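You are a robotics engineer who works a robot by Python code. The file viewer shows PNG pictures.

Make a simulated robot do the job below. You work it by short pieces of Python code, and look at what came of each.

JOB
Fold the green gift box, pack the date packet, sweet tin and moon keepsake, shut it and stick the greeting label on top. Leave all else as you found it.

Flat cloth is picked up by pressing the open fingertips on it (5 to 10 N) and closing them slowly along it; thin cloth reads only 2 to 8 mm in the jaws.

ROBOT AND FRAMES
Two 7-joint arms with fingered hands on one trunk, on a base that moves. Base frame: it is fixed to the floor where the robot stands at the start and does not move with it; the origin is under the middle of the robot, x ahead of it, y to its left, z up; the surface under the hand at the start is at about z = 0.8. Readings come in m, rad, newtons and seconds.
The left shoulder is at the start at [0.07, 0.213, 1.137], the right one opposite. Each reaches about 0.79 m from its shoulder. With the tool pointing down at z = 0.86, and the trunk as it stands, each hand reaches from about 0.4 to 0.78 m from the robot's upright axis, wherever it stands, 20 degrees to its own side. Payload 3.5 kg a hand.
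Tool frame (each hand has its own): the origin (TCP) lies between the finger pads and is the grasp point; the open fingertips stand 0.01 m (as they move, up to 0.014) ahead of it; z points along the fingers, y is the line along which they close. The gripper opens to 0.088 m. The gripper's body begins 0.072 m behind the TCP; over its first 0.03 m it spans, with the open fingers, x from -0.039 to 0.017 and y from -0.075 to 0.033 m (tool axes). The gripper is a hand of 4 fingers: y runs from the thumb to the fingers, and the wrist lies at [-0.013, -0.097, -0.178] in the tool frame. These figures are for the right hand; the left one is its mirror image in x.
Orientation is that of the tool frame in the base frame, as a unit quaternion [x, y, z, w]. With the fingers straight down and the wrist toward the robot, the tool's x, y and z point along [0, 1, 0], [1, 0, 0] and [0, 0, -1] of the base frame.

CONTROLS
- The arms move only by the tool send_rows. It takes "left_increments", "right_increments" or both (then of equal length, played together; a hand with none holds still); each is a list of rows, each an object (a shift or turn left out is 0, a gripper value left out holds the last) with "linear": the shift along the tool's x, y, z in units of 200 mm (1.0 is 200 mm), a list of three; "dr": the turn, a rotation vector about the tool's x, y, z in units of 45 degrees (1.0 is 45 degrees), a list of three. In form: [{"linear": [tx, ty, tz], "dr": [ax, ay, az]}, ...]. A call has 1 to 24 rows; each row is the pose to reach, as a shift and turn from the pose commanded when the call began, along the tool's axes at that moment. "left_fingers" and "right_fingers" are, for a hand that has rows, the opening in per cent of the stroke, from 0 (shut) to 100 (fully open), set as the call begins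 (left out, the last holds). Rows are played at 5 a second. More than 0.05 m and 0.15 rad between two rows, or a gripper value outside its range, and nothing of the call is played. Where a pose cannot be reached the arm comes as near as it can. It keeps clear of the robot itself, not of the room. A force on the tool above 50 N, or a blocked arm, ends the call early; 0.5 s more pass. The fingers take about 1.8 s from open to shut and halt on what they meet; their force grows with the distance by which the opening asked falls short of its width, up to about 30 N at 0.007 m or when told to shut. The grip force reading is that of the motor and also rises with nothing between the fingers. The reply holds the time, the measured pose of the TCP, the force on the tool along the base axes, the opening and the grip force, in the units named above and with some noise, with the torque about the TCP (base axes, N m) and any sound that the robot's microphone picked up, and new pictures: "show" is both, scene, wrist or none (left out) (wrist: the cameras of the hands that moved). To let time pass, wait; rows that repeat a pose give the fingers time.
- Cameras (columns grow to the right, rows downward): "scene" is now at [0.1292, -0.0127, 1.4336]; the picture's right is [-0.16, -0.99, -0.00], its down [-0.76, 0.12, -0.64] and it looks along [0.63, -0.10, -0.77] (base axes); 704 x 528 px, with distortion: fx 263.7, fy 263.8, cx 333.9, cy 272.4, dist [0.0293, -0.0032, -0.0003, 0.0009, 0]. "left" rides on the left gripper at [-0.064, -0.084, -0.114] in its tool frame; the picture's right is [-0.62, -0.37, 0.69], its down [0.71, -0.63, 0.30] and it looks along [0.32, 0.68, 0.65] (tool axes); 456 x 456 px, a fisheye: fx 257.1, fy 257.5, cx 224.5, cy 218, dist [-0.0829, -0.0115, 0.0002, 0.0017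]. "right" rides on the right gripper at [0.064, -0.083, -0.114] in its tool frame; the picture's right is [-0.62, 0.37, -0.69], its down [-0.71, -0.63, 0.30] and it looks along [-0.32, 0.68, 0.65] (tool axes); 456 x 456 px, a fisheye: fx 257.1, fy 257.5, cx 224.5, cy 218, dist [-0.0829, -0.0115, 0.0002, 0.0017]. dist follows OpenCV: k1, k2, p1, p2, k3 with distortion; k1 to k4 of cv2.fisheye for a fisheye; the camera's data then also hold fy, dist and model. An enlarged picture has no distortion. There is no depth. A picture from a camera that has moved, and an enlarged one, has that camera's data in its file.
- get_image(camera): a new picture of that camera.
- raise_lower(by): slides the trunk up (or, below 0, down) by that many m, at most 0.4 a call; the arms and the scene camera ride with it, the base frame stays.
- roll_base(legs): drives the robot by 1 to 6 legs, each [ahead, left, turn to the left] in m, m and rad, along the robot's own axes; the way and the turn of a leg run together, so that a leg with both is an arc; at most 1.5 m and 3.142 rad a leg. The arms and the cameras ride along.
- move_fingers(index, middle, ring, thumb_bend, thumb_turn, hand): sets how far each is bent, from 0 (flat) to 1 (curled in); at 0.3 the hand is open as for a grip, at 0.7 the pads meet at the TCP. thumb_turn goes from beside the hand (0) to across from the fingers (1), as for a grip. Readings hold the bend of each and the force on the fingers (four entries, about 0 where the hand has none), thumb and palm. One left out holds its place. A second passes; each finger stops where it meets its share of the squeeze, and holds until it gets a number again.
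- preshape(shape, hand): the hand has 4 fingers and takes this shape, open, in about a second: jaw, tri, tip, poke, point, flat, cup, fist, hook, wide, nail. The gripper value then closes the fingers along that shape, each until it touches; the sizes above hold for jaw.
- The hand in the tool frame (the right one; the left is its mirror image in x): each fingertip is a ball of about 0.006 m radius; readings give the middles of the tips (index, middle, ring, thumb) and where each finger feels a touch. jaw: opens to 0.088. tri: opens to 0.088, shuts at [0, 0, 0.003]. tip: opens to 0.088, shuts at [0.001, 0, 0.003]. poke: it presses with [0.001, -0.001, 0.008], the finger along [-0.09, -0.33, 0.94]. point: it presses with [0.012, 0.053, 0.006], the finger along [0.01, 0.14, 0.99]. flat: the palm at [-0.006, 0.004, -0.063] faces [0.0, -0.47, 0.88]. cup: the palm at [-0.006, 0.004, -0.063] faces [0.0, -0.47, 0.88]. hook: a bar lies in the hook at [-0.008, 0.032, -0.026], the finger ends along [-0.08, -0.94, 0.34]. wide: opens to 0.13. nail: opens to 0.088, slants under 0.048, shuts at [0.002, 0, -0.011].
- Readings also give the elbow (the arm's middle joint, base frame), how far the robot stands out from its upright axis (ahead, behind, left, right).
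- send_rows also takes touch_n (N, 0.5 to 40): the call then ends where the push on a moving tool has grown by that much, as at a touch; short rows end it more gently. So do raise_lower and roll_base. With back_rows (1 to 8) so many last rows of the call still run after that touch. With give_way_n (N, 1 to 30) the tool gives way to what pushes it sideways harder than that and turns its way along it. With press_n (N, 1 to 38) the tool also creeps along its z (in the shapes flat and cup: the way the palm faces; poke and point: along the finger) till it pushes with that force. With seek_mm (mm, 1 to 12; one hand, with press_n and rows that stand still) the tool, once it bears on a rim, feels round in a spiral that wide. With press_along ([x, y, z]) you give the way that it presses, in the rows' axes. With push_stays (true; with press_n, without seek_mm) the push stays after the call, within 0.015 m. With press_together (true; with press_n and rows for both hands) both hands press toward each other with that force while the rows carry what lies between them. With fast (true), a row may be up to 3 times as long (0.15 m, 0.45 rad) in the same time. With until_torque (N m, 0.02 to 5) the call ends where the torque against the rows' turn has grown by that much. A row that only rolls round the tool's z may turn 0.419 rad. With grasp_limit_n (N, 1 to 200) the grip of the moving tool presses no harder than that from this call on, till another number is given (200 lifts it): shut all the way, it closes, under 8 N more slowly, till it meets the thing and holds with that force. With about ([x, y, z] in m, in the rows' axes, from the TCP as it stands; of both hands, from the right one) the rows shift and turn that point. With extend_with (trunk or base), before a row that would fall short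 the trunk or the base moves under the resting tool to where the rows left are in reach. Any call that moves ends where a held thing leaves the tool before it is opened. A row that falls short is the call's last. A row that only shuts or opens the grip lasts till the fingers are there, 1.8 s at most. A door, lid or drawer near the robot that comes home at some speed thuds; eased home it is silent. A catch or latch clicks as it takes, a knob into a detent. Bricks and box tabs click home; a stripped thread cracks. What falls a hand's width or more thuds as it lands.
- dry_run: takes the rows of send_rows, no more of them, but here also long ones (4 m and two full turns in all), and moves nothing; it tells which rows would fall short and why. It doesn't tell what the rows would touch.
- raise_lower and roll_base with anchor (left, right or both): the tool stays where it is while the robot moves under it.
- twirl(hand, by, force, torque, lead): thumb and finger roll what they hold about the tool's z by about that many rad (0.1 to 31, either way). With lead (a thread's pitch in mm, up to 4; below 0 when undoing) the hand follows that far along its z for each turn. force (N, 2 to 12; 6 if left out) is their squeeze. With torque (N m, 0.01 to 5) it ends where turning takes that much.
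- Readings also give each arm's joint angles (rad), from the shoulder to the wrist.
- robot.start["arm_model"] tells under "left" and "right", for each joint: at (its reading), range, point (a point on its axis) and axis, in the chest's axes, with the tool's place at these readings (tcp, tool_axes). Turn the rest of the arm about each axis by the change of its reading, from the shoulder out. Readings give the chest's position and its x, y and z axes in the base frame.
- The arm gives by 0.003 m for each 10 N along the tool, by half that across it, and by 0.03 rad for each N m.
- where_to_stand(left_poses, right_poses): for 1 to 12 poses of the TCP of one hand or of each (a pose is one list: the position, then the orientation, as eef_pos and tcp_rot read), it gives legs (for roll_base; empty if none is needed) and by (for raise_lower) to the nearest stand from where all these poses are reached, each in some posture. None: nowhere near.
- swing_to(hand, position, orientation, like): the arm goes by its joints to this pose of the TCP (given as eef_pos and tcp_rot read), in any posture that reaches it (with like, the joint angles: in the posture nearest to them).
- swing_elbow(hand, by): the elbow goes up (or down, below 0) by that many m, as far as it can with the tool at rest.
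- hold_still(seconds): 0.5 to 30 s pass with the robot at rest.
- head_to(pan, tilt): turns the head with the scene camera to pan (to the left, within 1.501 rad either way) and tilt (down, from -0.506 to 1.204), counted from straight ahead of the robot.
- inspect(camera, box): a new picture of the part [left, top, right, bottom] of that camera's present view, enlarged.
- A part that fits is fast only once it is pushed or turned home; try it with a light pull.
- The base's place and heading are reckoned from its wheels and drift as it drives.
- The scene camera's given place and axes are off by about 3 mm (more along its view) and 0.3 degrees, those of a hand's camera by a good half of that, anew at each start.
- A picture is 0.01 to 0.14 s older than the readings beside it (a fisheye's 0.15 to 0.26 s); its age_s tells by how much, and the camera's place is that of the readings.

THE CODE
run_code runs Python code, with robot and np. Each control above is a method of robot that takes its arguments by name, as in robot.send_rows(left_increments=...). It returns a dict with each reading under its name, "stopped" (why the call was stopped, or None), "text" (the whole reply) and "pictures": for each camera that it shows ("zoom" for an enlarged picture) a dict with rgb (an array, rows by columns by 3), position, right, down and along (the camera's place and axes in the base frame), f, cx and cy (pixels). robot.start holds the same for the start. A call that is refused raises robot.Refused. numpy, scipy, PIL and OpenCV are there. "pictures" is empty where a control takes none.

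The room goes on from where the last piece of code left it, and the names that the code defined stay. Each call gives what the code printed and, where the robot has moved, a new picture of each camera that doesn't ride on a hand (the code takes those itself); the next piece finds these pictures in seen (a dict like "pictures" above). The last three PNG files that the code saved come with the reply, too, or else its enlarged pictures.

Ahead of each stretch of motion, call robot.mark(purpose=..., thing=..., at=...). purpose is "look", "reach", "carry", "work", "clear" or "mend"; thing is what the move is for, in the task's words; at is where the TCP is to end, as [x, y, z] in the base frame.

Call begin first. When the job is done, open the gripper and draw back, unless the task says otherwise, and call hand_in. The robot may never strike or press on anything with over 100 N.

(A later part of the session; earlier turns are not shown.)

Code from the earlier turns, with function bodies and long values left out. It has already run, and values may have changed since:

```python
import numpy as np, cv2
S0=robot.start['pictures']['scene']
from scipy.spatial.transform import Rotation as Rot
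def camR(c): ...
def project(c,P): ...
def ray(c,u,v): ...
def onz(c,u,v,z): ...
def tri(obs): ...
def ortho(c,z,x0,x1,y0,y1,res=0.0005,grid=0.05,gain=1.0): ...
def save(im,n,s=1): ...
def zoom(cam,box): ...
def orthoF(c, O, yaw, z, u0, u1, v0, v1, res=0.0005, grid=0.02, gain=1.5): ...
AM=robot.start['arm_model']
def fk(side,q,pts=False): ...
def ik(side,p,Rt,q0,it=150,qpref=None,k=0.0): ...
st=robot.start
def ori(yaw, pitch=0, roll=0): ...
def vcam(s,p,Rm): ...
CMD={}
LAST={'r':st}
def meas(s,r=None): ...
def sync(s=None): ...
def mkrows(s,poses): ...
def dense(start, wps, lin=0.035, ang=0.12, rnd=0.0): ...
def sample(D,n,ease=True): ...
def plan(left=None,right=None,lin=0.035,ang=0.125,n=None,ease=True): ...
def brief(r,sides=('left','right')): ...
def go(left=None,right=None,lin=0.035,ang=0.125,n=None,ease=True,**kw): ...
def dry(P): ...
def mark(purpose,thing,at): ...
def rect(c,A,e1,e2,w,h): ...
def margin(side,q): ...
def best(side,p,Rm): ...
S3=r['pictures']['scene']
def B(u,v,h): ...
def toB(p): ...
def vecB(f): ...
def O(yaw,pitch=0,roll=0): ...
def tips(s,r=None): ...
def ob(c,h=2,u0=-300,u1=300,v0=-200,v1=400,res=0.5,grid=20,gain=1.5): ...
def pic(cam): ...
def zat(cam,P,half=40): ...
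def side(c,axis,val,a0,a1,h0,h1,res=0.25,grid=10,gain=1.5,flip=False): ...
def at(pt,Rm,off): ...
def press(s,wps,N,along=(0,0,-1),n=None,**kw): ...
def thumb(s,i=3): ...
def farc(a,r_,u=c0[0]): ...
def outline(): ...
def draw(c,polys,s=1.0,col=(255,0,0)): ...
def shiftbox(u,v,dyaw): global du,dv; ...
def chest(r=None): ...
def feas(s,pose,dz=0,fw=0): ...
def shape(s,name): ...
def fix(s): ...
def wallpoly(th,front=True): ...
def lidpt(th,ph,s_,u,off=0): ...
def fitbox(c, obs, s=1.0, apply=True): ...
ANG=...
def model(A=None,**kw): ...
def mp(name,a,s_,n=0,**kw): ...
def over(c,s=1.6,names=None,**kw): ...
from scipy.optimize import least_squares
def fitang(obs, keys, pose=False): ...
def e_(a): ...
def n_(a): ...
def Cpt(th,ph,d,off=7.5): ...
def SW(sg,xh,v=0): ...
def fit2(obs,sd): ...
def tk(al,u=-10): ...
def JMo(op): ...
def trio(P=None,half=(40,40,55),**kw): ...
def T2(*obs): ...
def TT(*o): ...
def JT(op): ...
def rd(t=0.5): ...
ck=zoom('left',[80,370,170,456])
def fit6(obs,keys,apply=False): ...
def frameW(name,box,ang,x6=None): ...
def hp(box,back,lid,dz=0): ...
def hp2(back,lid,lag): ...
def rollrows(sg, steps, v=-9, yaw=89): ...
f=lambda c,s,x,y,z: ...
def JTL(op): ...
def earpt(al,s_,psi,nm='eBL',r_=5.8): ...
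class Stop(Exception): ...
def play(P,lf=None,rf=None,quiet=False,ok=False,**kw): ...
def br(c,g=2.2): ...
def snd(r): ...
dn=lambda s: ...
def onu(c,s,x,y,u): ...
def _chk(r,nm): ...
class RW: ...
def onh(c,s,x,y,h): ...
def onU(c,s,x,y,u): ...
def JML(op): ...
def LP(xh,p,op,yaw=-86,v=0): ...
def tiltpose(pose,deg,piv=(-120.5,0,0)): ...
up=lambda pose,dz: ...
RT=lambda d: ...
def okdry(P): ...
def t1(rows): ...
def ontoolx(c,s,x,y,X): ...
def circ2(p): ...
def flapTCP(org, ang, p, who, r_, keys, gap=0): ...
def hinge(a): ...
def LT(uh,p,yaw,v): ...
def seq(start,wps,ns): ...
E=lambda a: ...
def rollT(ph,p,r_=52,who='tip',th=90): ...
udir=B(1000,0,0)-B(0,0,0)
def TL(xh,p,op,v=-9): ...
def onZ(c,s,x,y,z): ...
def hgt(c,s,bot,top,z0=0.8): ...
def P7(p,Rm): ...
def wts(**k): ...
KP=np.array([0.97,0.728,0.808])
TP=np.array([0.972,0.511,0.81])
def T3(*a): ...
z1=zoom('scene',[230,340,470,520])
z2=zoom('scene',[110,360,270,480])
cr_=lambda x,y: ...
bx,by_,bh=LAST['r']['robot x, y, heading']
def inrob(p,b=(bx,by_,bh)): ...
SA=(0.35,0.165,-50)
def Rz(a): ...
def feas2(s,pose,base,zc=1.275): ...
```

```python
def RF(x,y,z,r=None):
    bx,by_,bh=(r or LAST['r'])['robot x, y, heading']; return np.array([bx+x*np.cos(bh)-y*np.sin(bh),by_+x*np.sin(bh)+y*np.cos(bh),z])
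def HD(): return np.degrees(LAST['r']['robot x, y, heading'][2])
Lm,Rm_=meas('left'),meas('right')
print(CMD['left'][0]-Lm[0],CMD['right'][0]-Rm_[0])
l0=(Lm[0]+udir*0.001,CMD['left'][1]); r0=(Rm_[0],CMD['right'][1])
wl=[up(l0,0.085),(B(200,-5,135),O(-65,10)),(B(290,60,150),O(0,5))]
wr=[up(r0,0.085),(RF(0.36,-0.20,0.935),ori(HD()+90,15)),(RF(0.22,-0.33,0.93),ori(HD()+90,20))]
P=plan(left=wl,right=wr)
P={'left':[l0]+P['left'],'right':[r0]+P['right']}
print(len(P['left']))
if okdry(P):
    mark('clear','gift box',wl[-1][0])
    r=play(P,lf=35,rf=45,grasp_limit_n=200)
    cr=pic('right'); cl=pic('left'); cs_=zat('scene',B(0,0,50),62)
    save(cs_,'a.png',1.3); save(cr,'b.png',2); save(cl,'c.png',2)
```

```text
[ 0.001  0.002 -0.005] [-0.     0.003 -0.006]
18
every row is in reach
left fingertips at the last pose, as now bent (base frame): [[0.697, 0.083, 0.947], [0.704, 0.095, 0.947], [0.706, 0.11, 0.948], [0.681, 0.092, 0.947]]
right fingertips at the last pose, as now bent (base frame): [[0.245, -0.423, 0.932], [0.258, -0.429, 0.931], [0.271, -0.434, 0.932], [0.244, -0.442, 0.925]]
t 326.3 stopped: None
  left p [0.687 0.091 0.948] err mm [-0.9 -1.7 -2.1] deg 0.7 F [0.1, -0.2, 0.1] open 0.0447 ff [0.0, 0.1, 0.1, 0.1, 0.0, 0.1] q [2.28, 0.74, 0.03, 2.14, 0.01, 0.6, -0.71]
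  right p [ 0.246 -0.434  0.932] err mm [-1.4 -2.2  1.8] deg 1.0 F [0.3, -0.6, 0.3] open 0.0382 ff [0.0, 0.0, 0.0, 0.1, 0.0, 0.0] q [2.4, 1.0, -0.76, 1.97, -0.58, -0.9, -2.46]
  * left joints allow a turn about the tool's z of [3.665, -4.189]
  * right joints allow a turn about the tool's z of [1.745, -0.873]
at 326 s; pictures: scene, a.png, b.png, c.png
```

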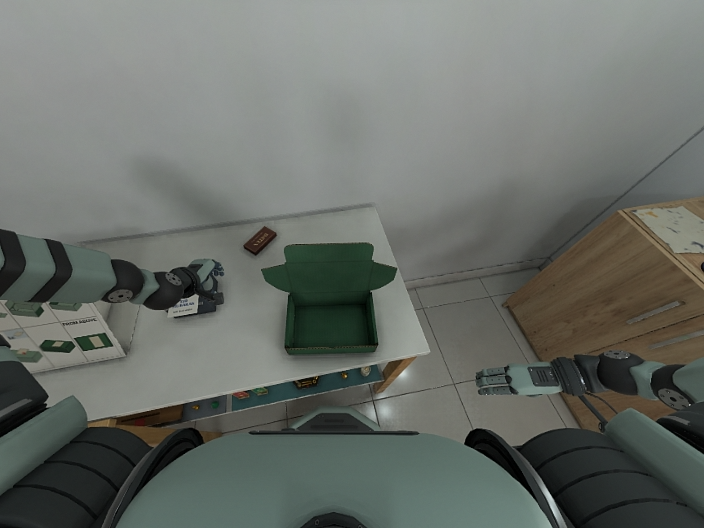

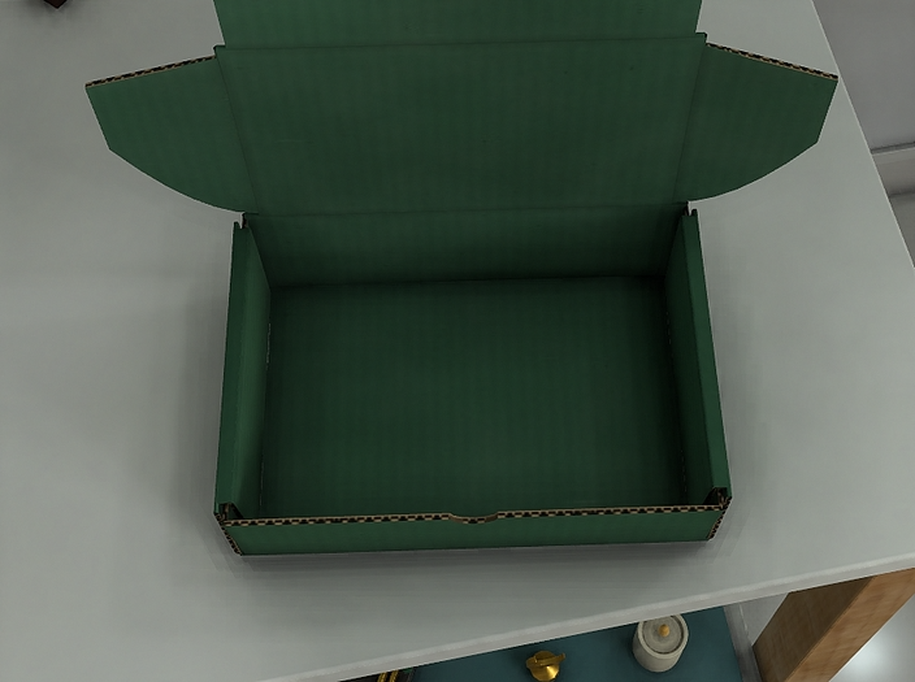

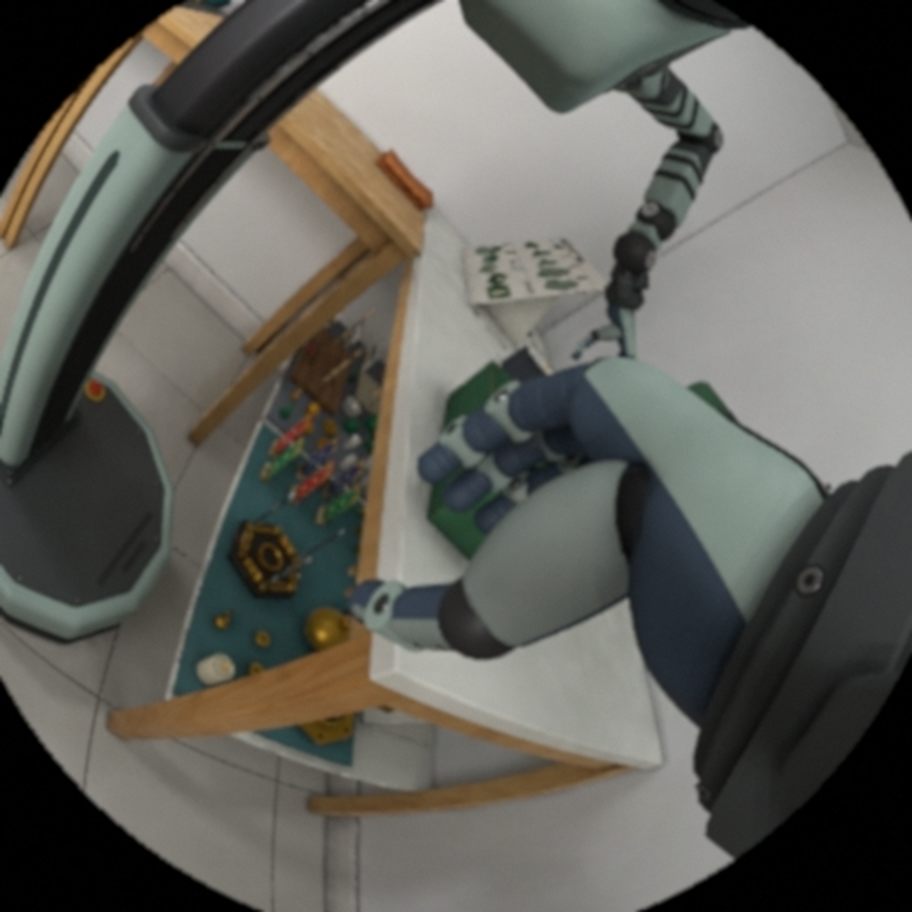

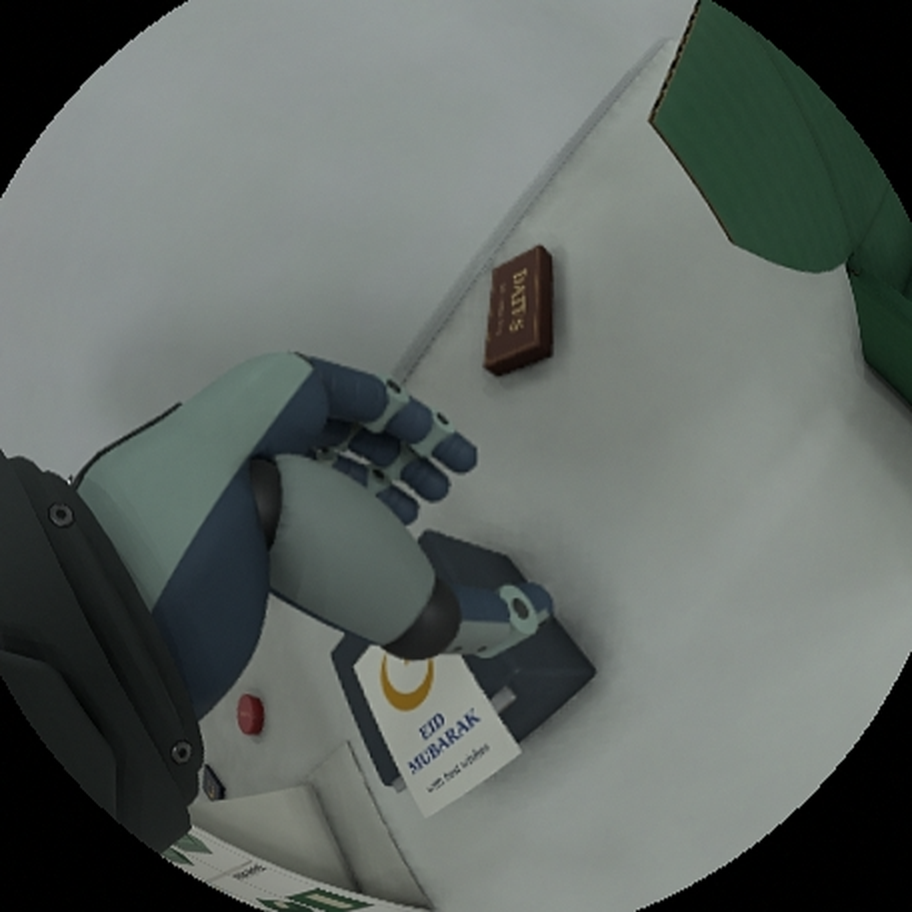

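```python
crb=cr; clb=cl
def rob(p): return inrob(p,tuple(LAST['r']['robot x, y, heading']))
def onRy(c,s,x,y,Y):
    d=ray(c,(x+.5)/s-.5,(y+.5)/s-.5); o=np.array(c['position']); a=rob(o); b=rob(o+d*10); t=(Y-a[1])/(b[1]-a[1]); return (a+t*(b-a)).round(3)
print('cam',rob(cr['position']))
for nm,px,ys in (('mast front silhouette',(268,145),(0.05,0.08)),('mast front low',(75,410),(0.05,0.08)),('mast front up',(380,28),(0.05,0.08)),('mast near front',(195,148),(-0.05,-0.08)),('mast rear',(135,92),(-0.05,-0.08)),('mast rear low',(0,365),(-0.05,-0.08)),('chest low corner',(565,111),(-0.1,0,0.1)),('chest rear low',(465,20),(-0.1,0,0.1)),('estop',(95,390),(0.15,0.2)),('base rim front',(140,600),(-0.07,0)),('base foot',(75,643),(-0.19,))):
    print(nm,[onRy(cr,2,*px,Y) for Y in ys])
ca=zat('left',TP,30); cb=zat('left',KP,30)
save(ca,'a.png',1.6); save(cb,'b.png',1.6)
cc=zat('right',[0.6,0.3,0.5],90); save(cc,'c.png',2)
```

```text
cam [ 0.154 -0.451  1.009]
mast front silhouette [array([-0.04 ,  0.05 ,  0.858]), array([-0.051,  0.08 ,  0.849])]
mast front low [array([-0.043,  0.05 ,  0.336]), array([-0.055,  0.08 ,  0.296])]
mast front up [array([-0.065,  0.05 ,  1.032]), array([-0.078,  0.08 ,  1.033])]
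mast near front [array([-0.061, -0.05 ,  0.836]), array([-0.045, -0.08 ,  0.849])]
mast rear [array([-0.19 , -0.05 ,  0.826]), array([-0.165, -0.08 ,  0.84 ])]
mast rear low [array([-0.19 , -0.05 ,  0.356]), array([-0.164, -0.08 ,  0.405])]
chest low corner [array([ 0.136, -0.1  ,  1.079]), array([0.131, 0.   , 1.099]), array([0.126, 0.1  , 1.12 ])]
chest rear low [array([ 0.035, -0.1  ,  1.074]), array([0.001, 0.   , 1.092]), array([-0.032,  0.1  ,  1.11 ])]
estop [array([-0.062,  0.15 ,  0.295]), array([-0.08 ,  0.2  ,  0.236])]
base rim front [array([ 0.245, -0.07 ,  0.272]), array([0.262, 0.   , 0.136])]
base foot [array([ 0.199, -0.19 ,  0.167])]
at 326 s; pictures: a.png, b.png, c.png
```

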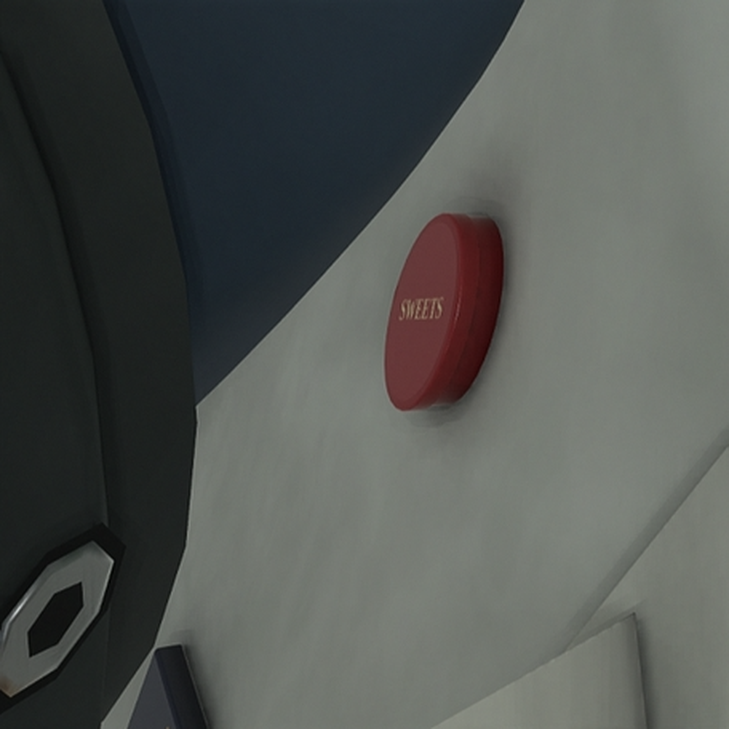

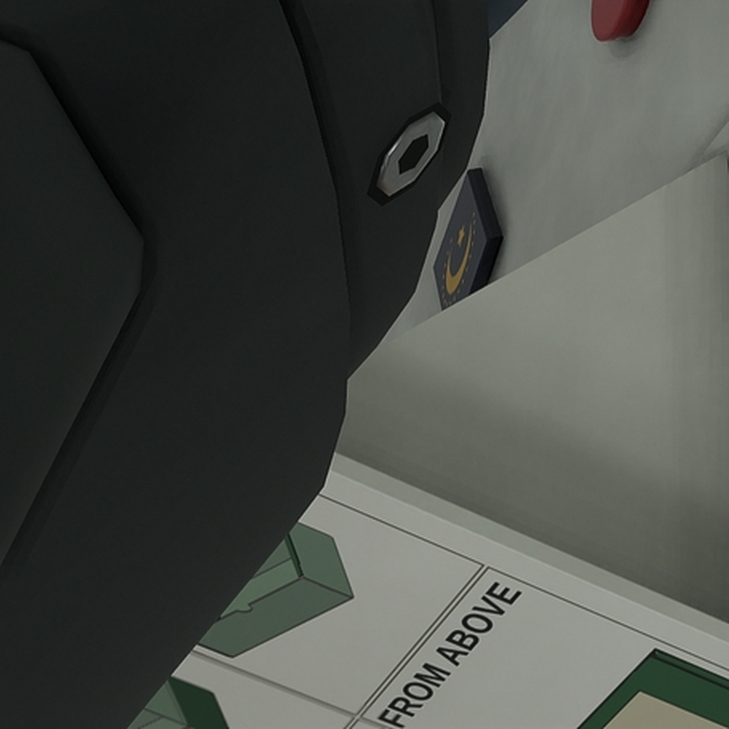

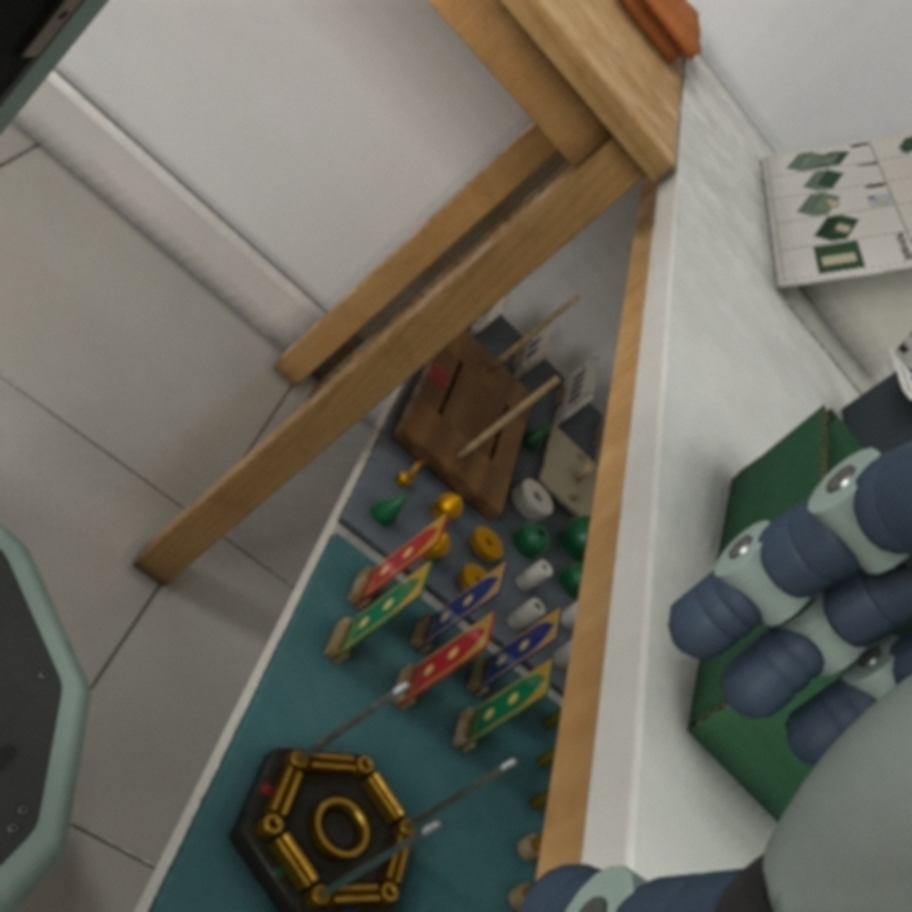

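```python
print('keep near corner',hgt(cb,1.6,(503,238),(490,237)),hgt(cb,1.6,(482,169),(470,170)))
for z in (0.810,0.812): print(z,[onZ(cb,1.6,*p,z).round(3) for p in ((470,170),(490,237),(433,267))],[onZ(ck,1.5,*p,z).round(3) for p in ((524,343),(530,374),(523,420),(512,388))])
print('tin',hgt(ca,1.6,(503,262),(461,270)),hgt(ca,1.6,(487,216),(447,213)))
for z in (0.818,0.821):
    pts=np.array([onZ(ca,1.6,*p,z)[:2] for p in ((447,213),(461,270),(452,345),(425,398),(402,410),(386,370),(392,300),(420,240))])
    o=least_squares(lambda x:np.linalg.norm(pts-x[:2],axis=1)-x[2],[0.97,0.51,0.03]); print(z,o.x,o.fun.round(4))
print('tray corner',T3((cc,2,337,532),(z2,1.5,797,341)),'ball',T3((cc,2,386,511),(z2,1.5,685,298)))
print('side leg',[onZ(cc,2,*p,0).round(3) for p in ((135,565),(163,585))],'side corner',T3((cc,2,676,172),(S0,1.5,220,518)))
print('card BR',T3((cc,2,779,287),(S3,1.5,160,470)),onZ(cc,2,779,287,0.8),'card BL',onZ(cc,2,762,158,0.8))
c1=zat('right',RF(0.1,0.0,0.22),70); c2=zat('right',[0.78,0.55,1.0],45); c3=zat('right',[0.42,-0.2,0.35],45)
save(c1,'a.png',2); save(c2,'b.png',2); save(c3,'c.png',2)
```

```text
keep near corner (array([0.949, 0.693, 0.8  ]), np.float64(0.008000000000000007), np.float64(0.0017216704435640965)) (array([1.016, 0.731, 0.8  ]), np.float64(0.007800000000000029), np.float64(0.0004646559440890029))
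0.81 [array([1.013, 0.724, 0.81 ]), array([0.947, 0.686, 0.81 ]), array([0.989, 0.776, 0.81 ])] [array([1.021, 0.727, 0.81 ]), array([0.962, 0.702, 0.81 ]), array([0.922, 0.731, 0.81 ]), array([0.99 , 0.778, 0.81 ])]
0.812 [array([1.009, 0.719, 0.812]), array([0.944, 0.681, 0.812]), array([0.985, 0.77 , 0.812])] [array([1.018, 0.722, 0.812]), array([0.96 , 0.697, 0.812]), array([0.92 , 0.725, 0.812]), array([0.987, 0.773, 0.812])]
tin (array([0.961, 0.484, 0.8  ]), np.float64(0.013800000000000034), np.float64(0.0020967641284490553)) (array([0.985, 0.49 , 0.8  ]), np.float64(0.014399999999999968), np.float64(0.0008355619701617263))
0.818 [0.96  0.503 0.027] [ 0.001 -0.002  0.002  0.    -0.001 -0.001  0.002 -0.001]
0.821 [0.955 0.497 0.027] [ 0.001 -0.002  0.002  0.    -0.001 -0.001  0.002 -0.001]
tray corner (array([0.492, 0.266, 0.35 ]), [0.001, 0.001]) ball (array([0.535, 0.326, 0.358]), [0.0001, 0.0001])
side leg [array([0.442, 0.437, 0.   ]), array([0.479, 0.43 , 0.   ])] side corner (array([0.49 , 0.409, 0.798]), [0.0007, 0.0007])
card BR (array([0.635, 0.387, 0.805]), [0.0005, 0.0005]) [0.647 0.409 0.8  ] card BL [0.709 0.839 0.8  ]
at 326 s; pictures: a.png, b.png, c.png
```

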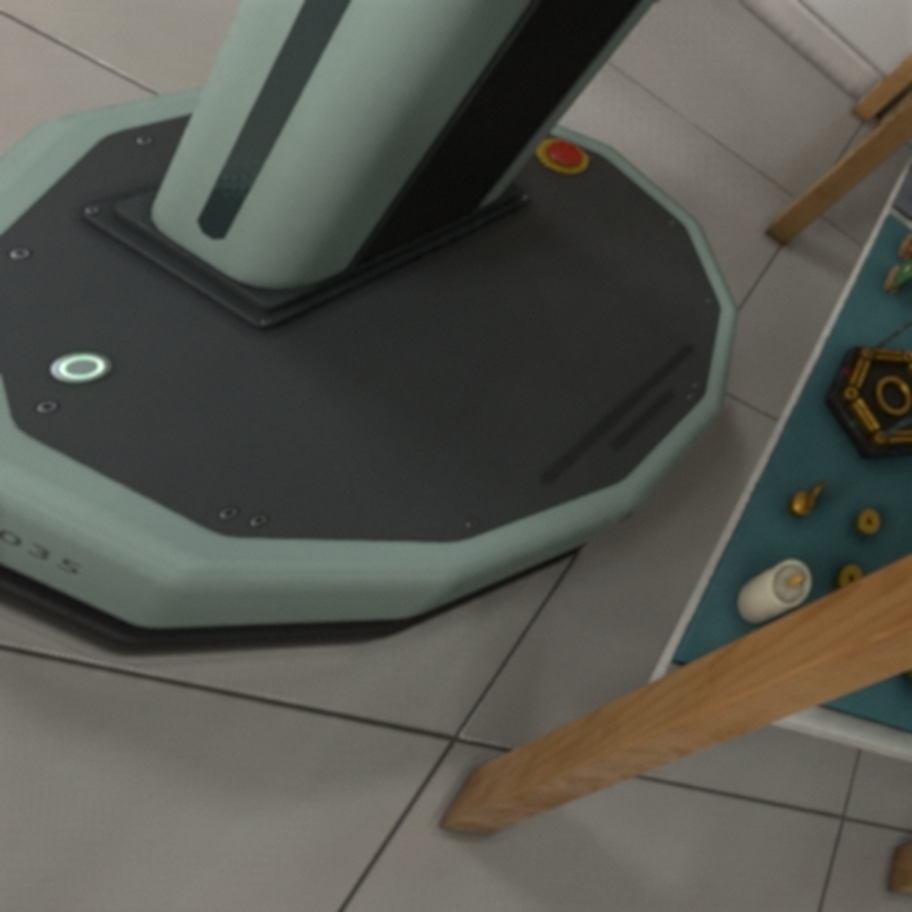

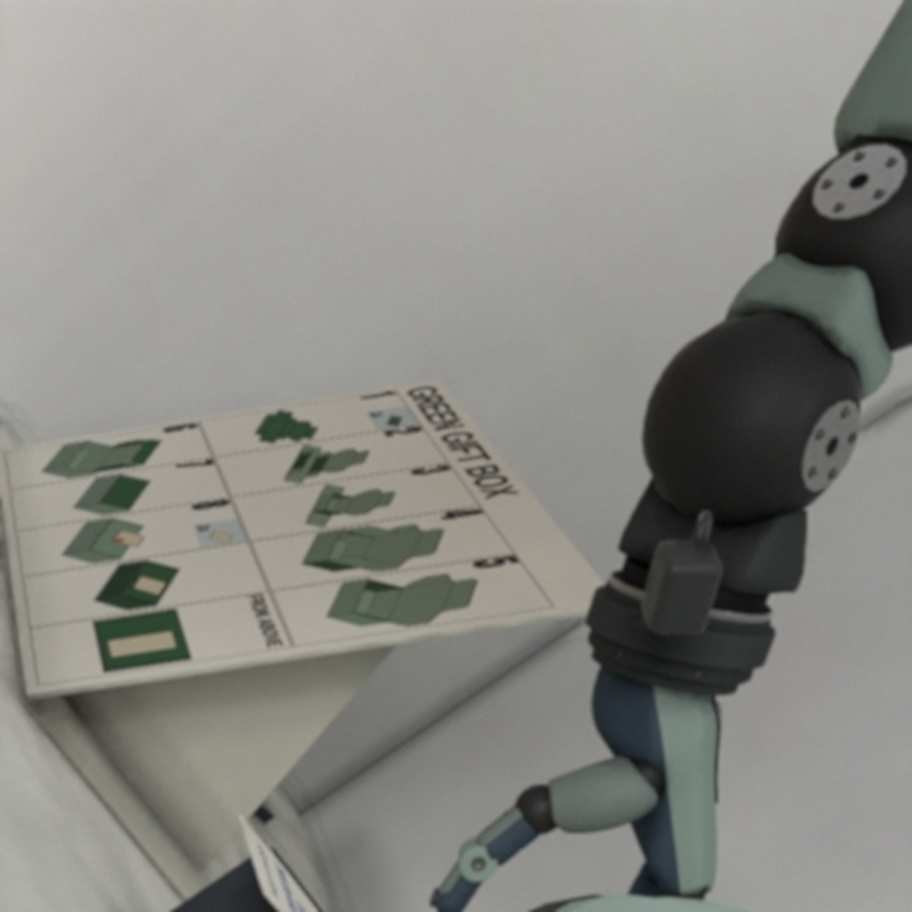

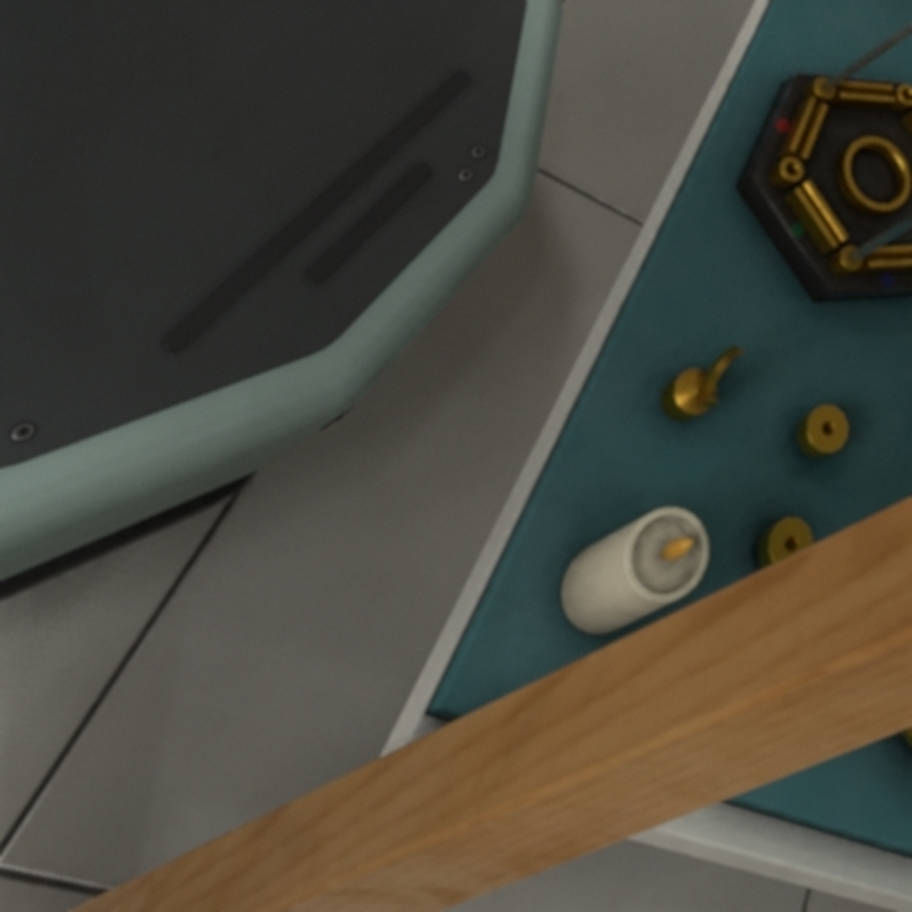

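```python
for a,b in (((c3,2,478,151),(z1,1.5,392,344)),((c3,2,465,175),(z1,1.5,408,340)),((c3,2,22,431),(z1,1.5,617,402))):
    p,e=T3(a,b); print('deck screw',rob(p),e)
zd=rob(p)[2]
print('mast plate',[rob(onZ(c1,2,*q,zd+0.005)) for q in ((82,211),(265,327),(530,199))],'mast foot',[rob(onZ(c1,2,*q,zd+0.015)) for q in ((153,215),(240,283),(345,270),(483,207))],'estop',rob(onZ(c1,2,563,154,zd+0.015)))
print('rim',[rob(onZ(c1,2,*q,zd-0.03)) for q in ((735,315),(722,410),(625,512),(445,590),(165,595))])
print('gold hook',T3((c3,2,690,392),(z1,1.5,504,161)),'tray FR',T3((c3,2,427,714),(z1,1.5,664,182)))
print('shelf edge',[onZ(c3,2,*q,0.335).round(3) for q in ((382,752),(755,0))],[onZ(z1,1.5,*q,0.34).round(3) for q in ((680,187),(0,324))])
# card plane
n_=None
def onplane(c,s,x,y,p0,nn):
    d=ray(c,(x+.5)/s-.5,(y+.5)/s-.5); o=np.array(c['position']); return o+d*((p0-o)@nn)/(d@nn)
print('card TR',T3((S0,1.5,214,276),(ck,1.5,385,484)),'BR',T3((c2,2,28,697),(ck,1.5,678,551)),T3((c2,2,28,697),(cl,2,433,908)))
print('TL at z',onZ(c2,2,442,377,1.059),'BL',onZ(c2,2,2,452,0.805), 'top edge in S0',onZ(S0,1.5,0,276,1.059),onZ(S0,1.5,214,276,1.059))
```

```text
deck screw [0.213 0.067 0.245] [0.0006, 0.0006]
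deck screw [0.217 0.052 0.244] [0.0003, 0.0003]
deck screw [ 0.164 -0.148  0.247] [0.0016, 0.0016]
mast plate [array([-0.173, -0.111,  0.252]), array([-0.048, -0.112,  0.252]), array([-0.048,  0.116,  0.252])] mast foot [array([-0.151, -0.094,  0.262]), array([-0.082, -0.101,  0.262]), array([-0.058, -0.051,  0.262]), array([-0.058,  0.069,  0.262])] estop [-0.073  0.179  0.262]
rim [array([0.187, 0.195, 0.217]), array([0.257, 0.08 , 0.217]), array([ 0.253, -0.067,  0.217]), array([ 0.189, -0.184,  0.217]), array([ 0.068, -0.254,  0.217])]
gold hook (array([ 0.474, -0.203,  0.354]), [0.0013, 0.0013]) tray FR (array([ 0.41 , -0.346,  0.337]), [0.0007, 0.0007])
shelf edge [array([ 0.399, -0.359,  0.335]), array([0.456, 0.057, 0.335])] [array([ 0.401, -0.358,  0.34 ]), array([0.49, 0.28, 0.34])]
card TR (array([0.776, 0.36 , 1.058]), [0.0115, 0.0115]) BR (array([0.631, 0.378, 0.806]), [0.001, 0.001]) (array([0.631, 0.377, 0.807]), [0.001, 0.001])
TL at z [0.732 0.574 1.059] BL [0.709 0.83  0.805] top edge in S0 [0.84  0.7   1.059] [0.796 0.368 1.059]
at 326 s; pictures: none, as the robot has not moved
```

```python
for p in ((0.796,0.368,1.059),(0.84,0.70,1.059),(0.855,0.81,1.059),(0.633,0.382,0.806)): print(p,(np.array(project(c2,np.array(p)))*2).round())
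print('TR',T3((S0,1.5,214,276),(S3,1.5,44,286)))
# top-left corner: where the c2 ray meets the plane through the S0 camera and the top edge
o=np.array(S0['position']); d1=ray(S0,214/1.5,276/1.5); d2=ray(S0,0,276/1.5); nn=np.cross(d1,d2)
print('TL',onplane(c2,2,442,377,o,nn),'mid',onplane(c2,2,600,578,o,nn))
# sizes of my wrist and forearm from the side view
q=np.array(LAST['r']['left_joint angles']); c_,A_=chest(); pts=np.array([c_+A_@p for p in fk('left',q,True)[2]]); print(pts)
dist=np.linalg.norm(pts[6]-c2['position']); print('wrist ball radius',110/2/c2['f']*dist,[ (np.array(project(c2,p))*2).round() for p in pts[4:]])
c4=zat('right',pts[4],40); save(draw(c4,[list(pts[2:])+[meas('left')[0]]],2),'a.png') if False else save(c4,'a.png',2)
print([(np.array(project(c4,p))*2).round() for p in pts[2:]],2*c4['f']/np.linalg.norm(pts[4]-c4['position']))
```

```text
(0.796, 0.368, 1.059) [617. 629.]
(0.84, 0.7, 1.059) [464. 432.]
(0.855, 0.81, 1.059) [426. 384.]
(0.633, 0.382, 0.806) [ 28. 697.]
TR (array([0.745, 0.339, 1.087]), [0.0009, 0.0009])
TL [0.834 0.766 1.068] mid [0.789 0.404 1.066]
[[0.26  0.068 1.256]
 [0.282 0.132 1.256]
 [0.348 0.173 1.299]
 [0.519 0.262 1.377]
 [0.574 0.171 1.18 ]
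 [0.583 0.14  1.115]
 [0.618 0.128 1.075]]
wrist ball radius 0.04483620106195958 [array([867., 238.]), array([740., 414.]), array([686., 573.])]
[array([ 480., -311.]), array([695.,  17.]), array([365., 555.]), array([258., 703.]), array([212., 836.])] 2002.9416022455862
at 326 s; pictures: a.png
```

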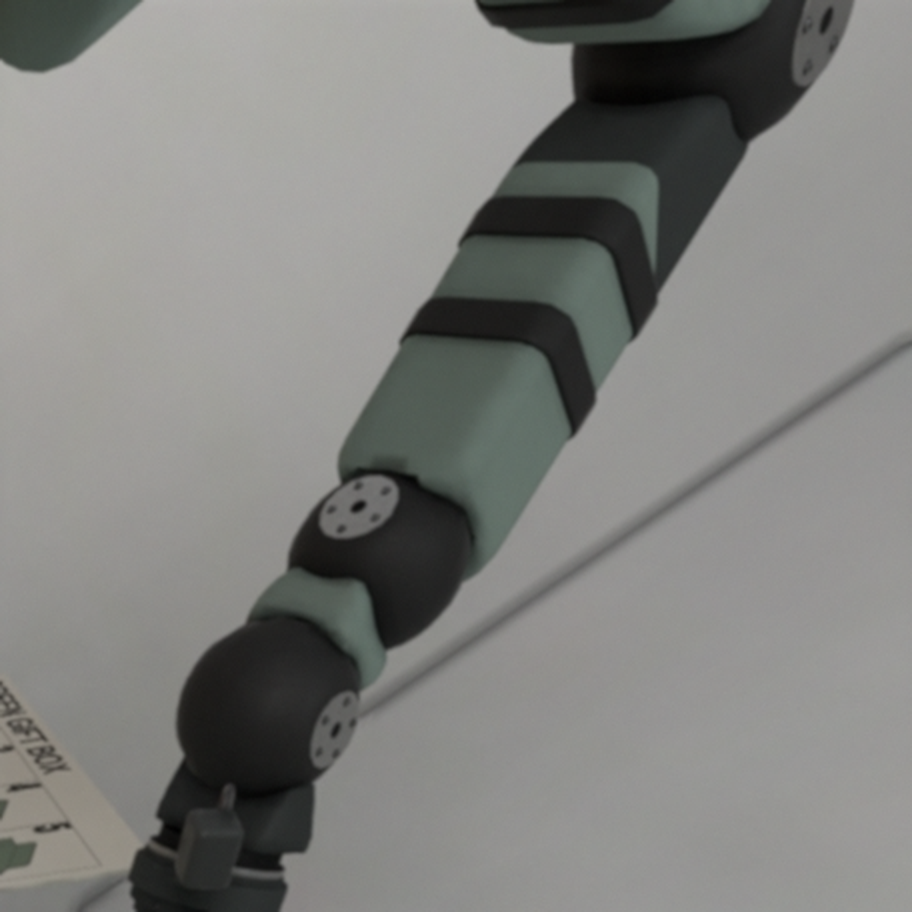

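```python
CT0=np.array([0.785,0.360,1.067]); CT1=np.array([0.838,0.80,1.067]); CB0=np.array([0.633,0.382,0.806]); CB1=np.array([0.686,0.822,0.806])
cardpts=np.array([CB0+(CB1-CB0)*a+((CT0-CB0)*(1-a)+(CT1-CB1)*a)*b for a in np.linspace(0,1,56) for b in list(np.linspace(0,0.8,9))+[0.85,0.9,0.95,1]])
def segd(P_,a,b):
    d=b-a; t=np.clip((P_-a)@d/(d@d),0,1); return np.linalg.norm(P_-(a+t[:,None]*d),axis=1).min()
def armclear(s,q,base,zc):
    A=Rz(base[2]); c=np.array([base[0],base[1],zc]); p,Rm,Pj,_=fk(s,q,True); Pj=Pj@A.T+c; p=A@p+c; Rm=A@Rm
    sg=-1 if s=='left' else 1
    out={'upper':segd(cardpts,Pj[2],Pj[3])-0.06,'fore':segd(cardpts,Pj[3],Pj[4])-0.052,'wr':segd(cardpts,Pj[4],Pj[5])-0.046,'hand':segd(cardpts,Pj[5],p+Rm@np.array([0,-0.02,-0.07]))-0.045,'cam':segd(cardpts,Pj[6],p+Rm@np.array([sg*0.064,-0.084,-0.114]))-0.022}
    return out,Pj
def standclear(b):
    A=Rz(b[2])[:2,:2]; m=np.array([(-0.055,0.07),(-0.08,0.102),(-0.16,0.102),(-0.055,-0.07),(-0.08,-0.102),(-0.16,-0.102)])@A.T+b[:2]
    nt=np.array([0.99,-0.1414]); ns=np.array([0.123,0.992])
    return min((np.array([0.494,0.409])-m)@nt), min((np.array([0.49,0.409])-m)@ns), min(np.linalg.norm(np.array(b[:2])-l) for l in ((0.442,0.433),(0.481,0.428)))-0.272
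lo=np.array(AM['left']['range'])[:,0]; hi=np.array(AM['left']['range'])[:,1]
from scipy.optimize import minimize
def solve_clear(pose,base,zc,q0=np.array([1.4,1.5,0.3,0.8,0.2,0.3,0.0])):
    A=Rz(base[2]); c=np.array([base[0],base[1],zc]); pt=A.T@(pose[0]-c); Rt=A.T@pose[1]
    def res(q):
        p,Rm=fk('left',q); cl_=armclear('left',q,base,zc)[0]
        return np.r_[(p-pt)*300,Rot.from_matrix(Rm@Rt.T).as_rotvec()*40,[max(0,0.08-v)*3 for v in cl_.values()]]
    o=least_squares(res,q0,bounds=(lo+0.05,hi-0.05),max_nfev=60); q=o.x; cl_,Pj=armclear('left',q,base,zc)
    return round(np.linalg.norm(o.fun[:3])/300*1000,1),{k:round(v*1000) for k,v in cl_.items()},q.round(2).tolist(),Pj[3].round(3)
KC=np.array([0.971,0.733,0.809])
for b in ((0.405,0.135,-48),(0.425,0.135,-35),(0.445,0.135,-20)):
    print('stand',b,np.round(standclear(b),3))
    for yaw,roll in ((30,0),(30,15),(30,30),(45,15),(120,-25),(60,0),(75,0)):
        print('  ',yaw,roll,solve_clear((KC,ori(yaw,0,roll)),b,1.272))
```

```text
stand (0.405, 0.135, -48) [0.045 0.1   0.028]
   30 0 (np.float64(10.6), {'upper': 23, 'fore': -46, 'wr': -6, 'hand': 39, 'cam': 106}, [2.47, 2.12, -0.25, 0.2, -0.0, -0.4, -0.94], array([0.741, 0.451, 1.129]))
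   30 15 (np.float64(1.4), {'upper': 13, 'fore': -40, 'wr': 21, 'hand': 68, 'cam': 129}, [2.61, 2.05, -0.8, 0.2, 0.01, -0.27, -0.7], array([0.756, 0.441, 1.129]))
   30 30 (np.float64(0.0), {'upper': 24, 'fore': -5, 'wr': 57, 'hand': 99, 'cam': 153}, [-0.14, 1.24, 1.33, 0.47, 0.06, -0.04, -0.19], array([0.794, 0.425, 1.151]))
   45 15 (np.float64(2.1), {'upper': 7, 'fore': -28, 'wr': 41, 'hand': 87, 'cam': 142}, [-0.32, 1.13, 1.61, 0.2, 0.0, -0.29, 0.05], array([0.767, 0.433, 1.128]))
   120 -25 (np.float64(0.1), {'upper': -2, 'fore': -17, 'wr': 72, 'hand': 118, 'cam': 157}, [0.02, 1.11, 0.65, 0.27, -0.02, -0.49, 2.1], array([0.786, 0.414, 1.124]))
   60 0 (np.float64(2.9), {'upper': 12, 'fore': -35, 'wr': 26, 'hand': 72, 'cam': 128}, [2.69, 2.02, -1.22, 0.2, 0.0, -0.31, 0.2], array([0.759, 0.44 , 1.13 ]))
   75 0 (np.float64(4.4), {'upper': 7, 'fore': -25, 'wr': 44, 'hand': 89, 'cam': 139}, [-0.27, 1.14, 1.38, 0.2, -0.0, -0.39, 0.78], array([0.769, 0.433, 1.129]))
stand (0.425, 0.135, -35) [0.047 0.115 0.026]
   30 0 (np.float64(0.0), {'upper': 38, 'fore': -45, 'wr': -20, 'hand': 43, 'cam': 111}, [-0.08, 1.17, 1.0, 0.18, -0.57, -0.11, 0.33], array([0.732, 0.5  , 1.135]))
   30 15 (np.float64(0.0), {'upper': 53, 'fore': 3, 'wr': 25, 'hand': 69, 'cam': 130}, [0.88, 1.17, -0.12, 0.74, -0.33, 0.16, 0.32], array([0.815, 0.456, 1.179]))
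   30 30 (np.float64(0.0), {'upper': 60, 'fore': 26, 'wr': 63, 'hand': 99, 'cam': 153}, [1.03, 1.1, -0.09, 0.83, 0.03, 0.12, 0.11], array([0.834, 0.432, 1.18 ]))
   45 15 (np.float64(0.0), {'upper': 60, 'fore': 19, 'wr': 49, 'hand': 89, 'cam': 144}, [0.96, 1.17, -0.03, 0.74, -0.11, -0.02, 0.41], array([0.822, 0.45 , 1.184]))
   120 -25 (np.float64(0.0), {'upper': 49, 'fore': 30, 'wr': 85, 'hand': 118, 'cam': 157}, [0.97, 1.06, -0.01, 0.74, 0.21, -0.26, 1.87], array([0.835, 0.422, 1.167]))
   60 0 (np.float64(0.0), {'upper': 50, 'fore': 9, 'wr': 32, 'hand': 74, 'cam': 130}, [0.87, 1.14, -0.18, 0.71, -0.3, 0.03, 0.97], array([0.817, 0.452, 1.175]))
   75 0 (np.float64(0.0), {'upper': 60, 'fore': 20, 'wr': 57, 'hand': 94, 'cam': 143}, [0.87, 1.26, 0.39, 0.69, 0.13, -0.17, 0.67], array([0.812, 0.464, 1.187]))
stand (0.445, 0.135, -20) [0.049 0.142 0.023]
   30 0 (np.float64(0.0), {'upper': 33, 'fore': -15, 'wr': 5, 'hand': 43, 'cam': 111}, [1.02, 0.85, -0.75, 0.69, -0.59, 0.41, 0.83], array([0.795, 0.484, 1.159]))
   30 15 (np.float64(0.0), {'upper': 87, 'fore': 1, 'wr': 22, 'hand': 69, 'cam': 130}, [1.37, 1.01, -0.15, 0.93, -0.11, 0.15, -0.06], array([0.804, 0.499, 1.214]))
   30 30 (np.float64(0.0), {'upper': 79, 'fore': 21, 'wr': 63, 'hand': 99, 'cam': 153}, [1.34, 0.97, 0.11, 0.92, 0.29, 0.2, -0.3], array([0.812, 0.486, 1.206]))
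   45 15 (np.float64(0.0), {'upper': 84, 'fore': 19, 'wr': 51, 'hand': 89, 'cam': 144}, [1.35, 1.02, 0.08, 0.88, 0.2, 0.05, 0.0], array([0.805, 0.497, 1.211]))
   120 -25 (np.float64(0.0), {'upper': 58, 'fore': 30, 'wr': 89, 'hand': 118, 'cam': 157}, [1.25, 0.8, -0.06, 0.81, 0.43, -0.21, 1.71], array([0.827, 0.451, 1.181]))
   60 0 (np.float64(0.0), {'upper': 87, 'fore': 8, 'wr': 32, 'hand': 74, 'cam': 130}, [1.37, 1.02, -0.07, 0.91, 0.04, 0.03, 0.45], array([0.803, 0.5  , 1.214]))
   75 0 (np.float64(0.0), {'upper': 77, 'fore': 25, 'wr': 59, 'hand': 94, 'cam': 143}, [1.33, 0.94, -0.06, 0.83, 0.2, -0.12, 0.73], array([0.814, 0.483, 1.203]))
at 326 s; pictures: none, as the robot has not moved
```

```python
obs=[(cs_,1.3,241,554,'base',119,-75),(cs_,1.3,709,540,'base',-119,-75),(cs_,1.3,223,523,'front',115.5,73),(cs_,1.3,722,508,'front',-115.5,73),(cs_,1.3,243,212,'back',115.5,73),(cs_,1.3,689,202,'back',-115.5,73),(cs_,1.3,216,46,'lid',108,145),(cs_,1.3,707,33,'lid',-108,145),(cs_,1.3,214,514,'sideL',-75.5,73),(cs_,1.3,732,497,'sideR',-75.5,73),(cs_,1.3,235,223,'sideL',75.5,73),(cs_,1.3,697,210,'sideR',75.5,73),(cs_,1.3,86,85,'dustL',117,64),(cs_,1.3,837,76,'dustR',117,64),(clb,2,650,122,'dustL',117,64),(clb,2,733,243,'dustL',62,64)]
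ANG.update(sideL=90,stripL=90,innerL=90,stripR=90,innerR=90,eFL=90,eBL=90)
fitang(obs,['front','back','lid','dustL','dustR'],True); vdir=B(0,1000,0)-B(0,0,0); udir=B(1000,0,0)-B(0,0,0)
def virt(pose,S,dz=0.018):
    A=Rz(S[2]); p=A.T@(pose[0]-np.array([S[0],S[1],0])); A2=Rz(HD()); bx,by_,_=LAST['r']['robot x, y, heading']
    return (A2@p+np.array([bx,by_,-dz]),A2@A.T@pose[1])
def vdry(s,wps,S):
    w=[virt(p,S) for p in wps]; PP=plan(**{s:w},n=24)[s]
    r=robot.dry_run(**{s+'_increments':mkrows(s,PP)}); return r['text'].split('\n')[0][:260]
DP=np.array([0.920,-0.029,0.809]); TP=np.array([0.966,0.508,0.809])
for S in ((0.42,0.135,-38),(0.41,0.135,-45),(0.36,0.14,-48)):
    print(S)
    pk=(DP,ori(37.7,0)); pl=(B(55,5,12),O(-90,0)); tn=(TP,ori(30,0)); tl=(B(-40,-33,12),O(-80,0))
    print(' packet',vdry('left',[up(pk,0.08),pk,up(pk,0.1),(B(250,50,130),O(-30,0)),(B(180,-10,120),O(-80,0)),up(pl,0.1),pl],S))
    print(' tin->box',vdry('left',[(B(180,-10,120),O(-80,0)),up(tl,0.1),tl],S))
    print(' tin',solve_clear(tn,S,1.272),solve_clear((TP,ori(60,0,10)),S,1.272))
    print(' box',feas2('left',pl,S),feas2('left',tl,S))
```

```text
{'front': 85.8, 'back': 85.0, 'lid': 3.0, 'dustL': 0.4, 'dustR': 4.3} pose [ -4.6  -13.12   0.31] res mm [-0.9, 0.5, 0.3, 0.4, 0.2, -0.1, 0.7, -0.0, 0.8, 0.4, -0.8, -0.6, -0.2, -0.1, 0.1, 0.2, 1.2, -0.7, -1.0, 0.2, 1.0, -0.2, -0.9, 0.2, -1.2, 0.9, 1.7, -0.2, -2.0, -1.9, 0.0, 1.4]
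{'O': array([ 0.532, -0.168]), 'yaw': np.float64(-16.71705388935443), 'z': 0.8}
(0.42, 0.135, -38)
 packet left hand would fall short: row 14, 15, 16, 17, 18, 19, 20, 21, 22, 23, 24 (row 14: joint 2, 5 at its end (1 is at the shoulder); short by 0.011 m and 0.052 rad; another posture of the arm reaches the last pose; with extend_with the robot looks for a place fro
 tin->box left hand would fall short: row 8, 9, 10, 11, 12, 13, 14 (row 8: joint 4 at its end (1 is at the shoulder); short by 0.034 m and 0.087 rad; another posture of the arm reaches the last pose; with extend_with the robot looks for a place from which the rows are i
 tin (np.float64(0.1), {'upper': 138, 'fore': -3, 'wr': 13, 'hand': 62, 'cam': 130}, [0.89, 1.67, 1.04, 1.63, 0.05, 0.57, -0.53], array([0.777, 0.503, 1.263])) (np.float64(0.0), {'upper': 129, 'fore': 80, 'wr': 109, 'hand': 117, 'cam': 167}, [1.62, 1.31, 0.38, 1.47, 0.82, 0.44, 0.37], array([0.848, 0.43 , 1.25 ]))
 box (0.51, [1.1, 0.11, 1.05, 1.82, 0.31, 0.75, -1.6], [0.812, 0.11, 1.127]) (0.23, [0.88, -0.17, 1.26, 1.47, 0.47, 0.88, -1.55], [0.727, 0.067, 1.087])
(0.41, 0.135, -45)
 packet left hand would fall short: row 14, 15, 16, 17, 18, 19, 20, 21, 22, 23, 24 (row 14: joint 2, 4 at its end (1 is at the shoulder); short by 0.007 m and 0.035 rad; another posture of the arm reaches the last pose; with extend_with the robot looks for a place fro
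 tin->box left hand would fall short: row 7, 8, 9, 10, 11, 12, 13, 14, 15 (row 7: joint 4 at its end (1 is at the shoulder); short by 0.009 m and 0.017 rad; another posture of the arm reaches the last pose; with extend_with the robot looks for a place from which the row
 tin (np.float64(0.0), {'upper': 144, 'fore': 1, 'wr': 13, 'hand': 62, 'cam': 130}, [0.9, 1.72, 0.85, 1.59, -0.07, 0.52, -0.44], array([0.796, 0.468, 1.271])) (np.float64(0.0), {'upper': 125, 'fore': 76, 'wr': 108, 'hand': 117, 'cam': 167}, [1.66, 1.51, 0.37, 1.44, 0.79, 0.46, 0.26], array([0.837, 0.425, 1.248]))
 box (0.62, [1.13, 0.23, 1.0, 1.89, 0.23, 0.8, -1.57], [0.821, 0.085, 1.136]) (0.32, [0.98, -0.08, 1.21, 1.56, 0.48, 0.9, -1.36], [0.741, 0.034, 1.106])
(0.36, 0.14, -48)
 packet left hand would fall short: row 15, 16, 17, 18, 19, 20, 21 (row 15: joint 4, 5 at its end (1 is at the shoulder); short by 0.034 m and 0.175 rad; another posture of the arm reaches the last pose; with extend_with the robot looks for a place from which the rows
 tin->box left hand would fall short: row 8, 9, 10, 11, 12, 13 (row 8: joint 4 at its end (1 is at the shoulder); short by 0.008 m and 0.017 rad; another posture of the arm reaches the last pose; with extend_with the robot looks for a place from which the rows are in re
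 tin (np.float64(0.0), {'upper': 138, 'fore': -1, 'wr': 13, 'hand': 62, 'cam': 130}, [0.34, 1.65, 1.36, 1.42, -0.04, 0.4, -0.27], array([0.782, 0.434, 1.264])) (np.float64(0.0), {'upper': 120, 'fore': 65, 'wr': 100, 'hand': 117, 'cam': 167}, [1.56, 1.37, 0.27, 1.24, 0.67, 0.23, 0.35], array([0.822, 0.376, 1.244]))
 box (0.6, [1.22, 0.36, 0.93, 1.91, 0.15, 0.69, -1.59], [0.799, 0.093, 1.162]) (0.45, [1.11, 0.04, 1.14, 1.63, 0.43, 0.81, -1.29], [0.728, 0.031, 1.133])
at 326 s; pictures: scene
```

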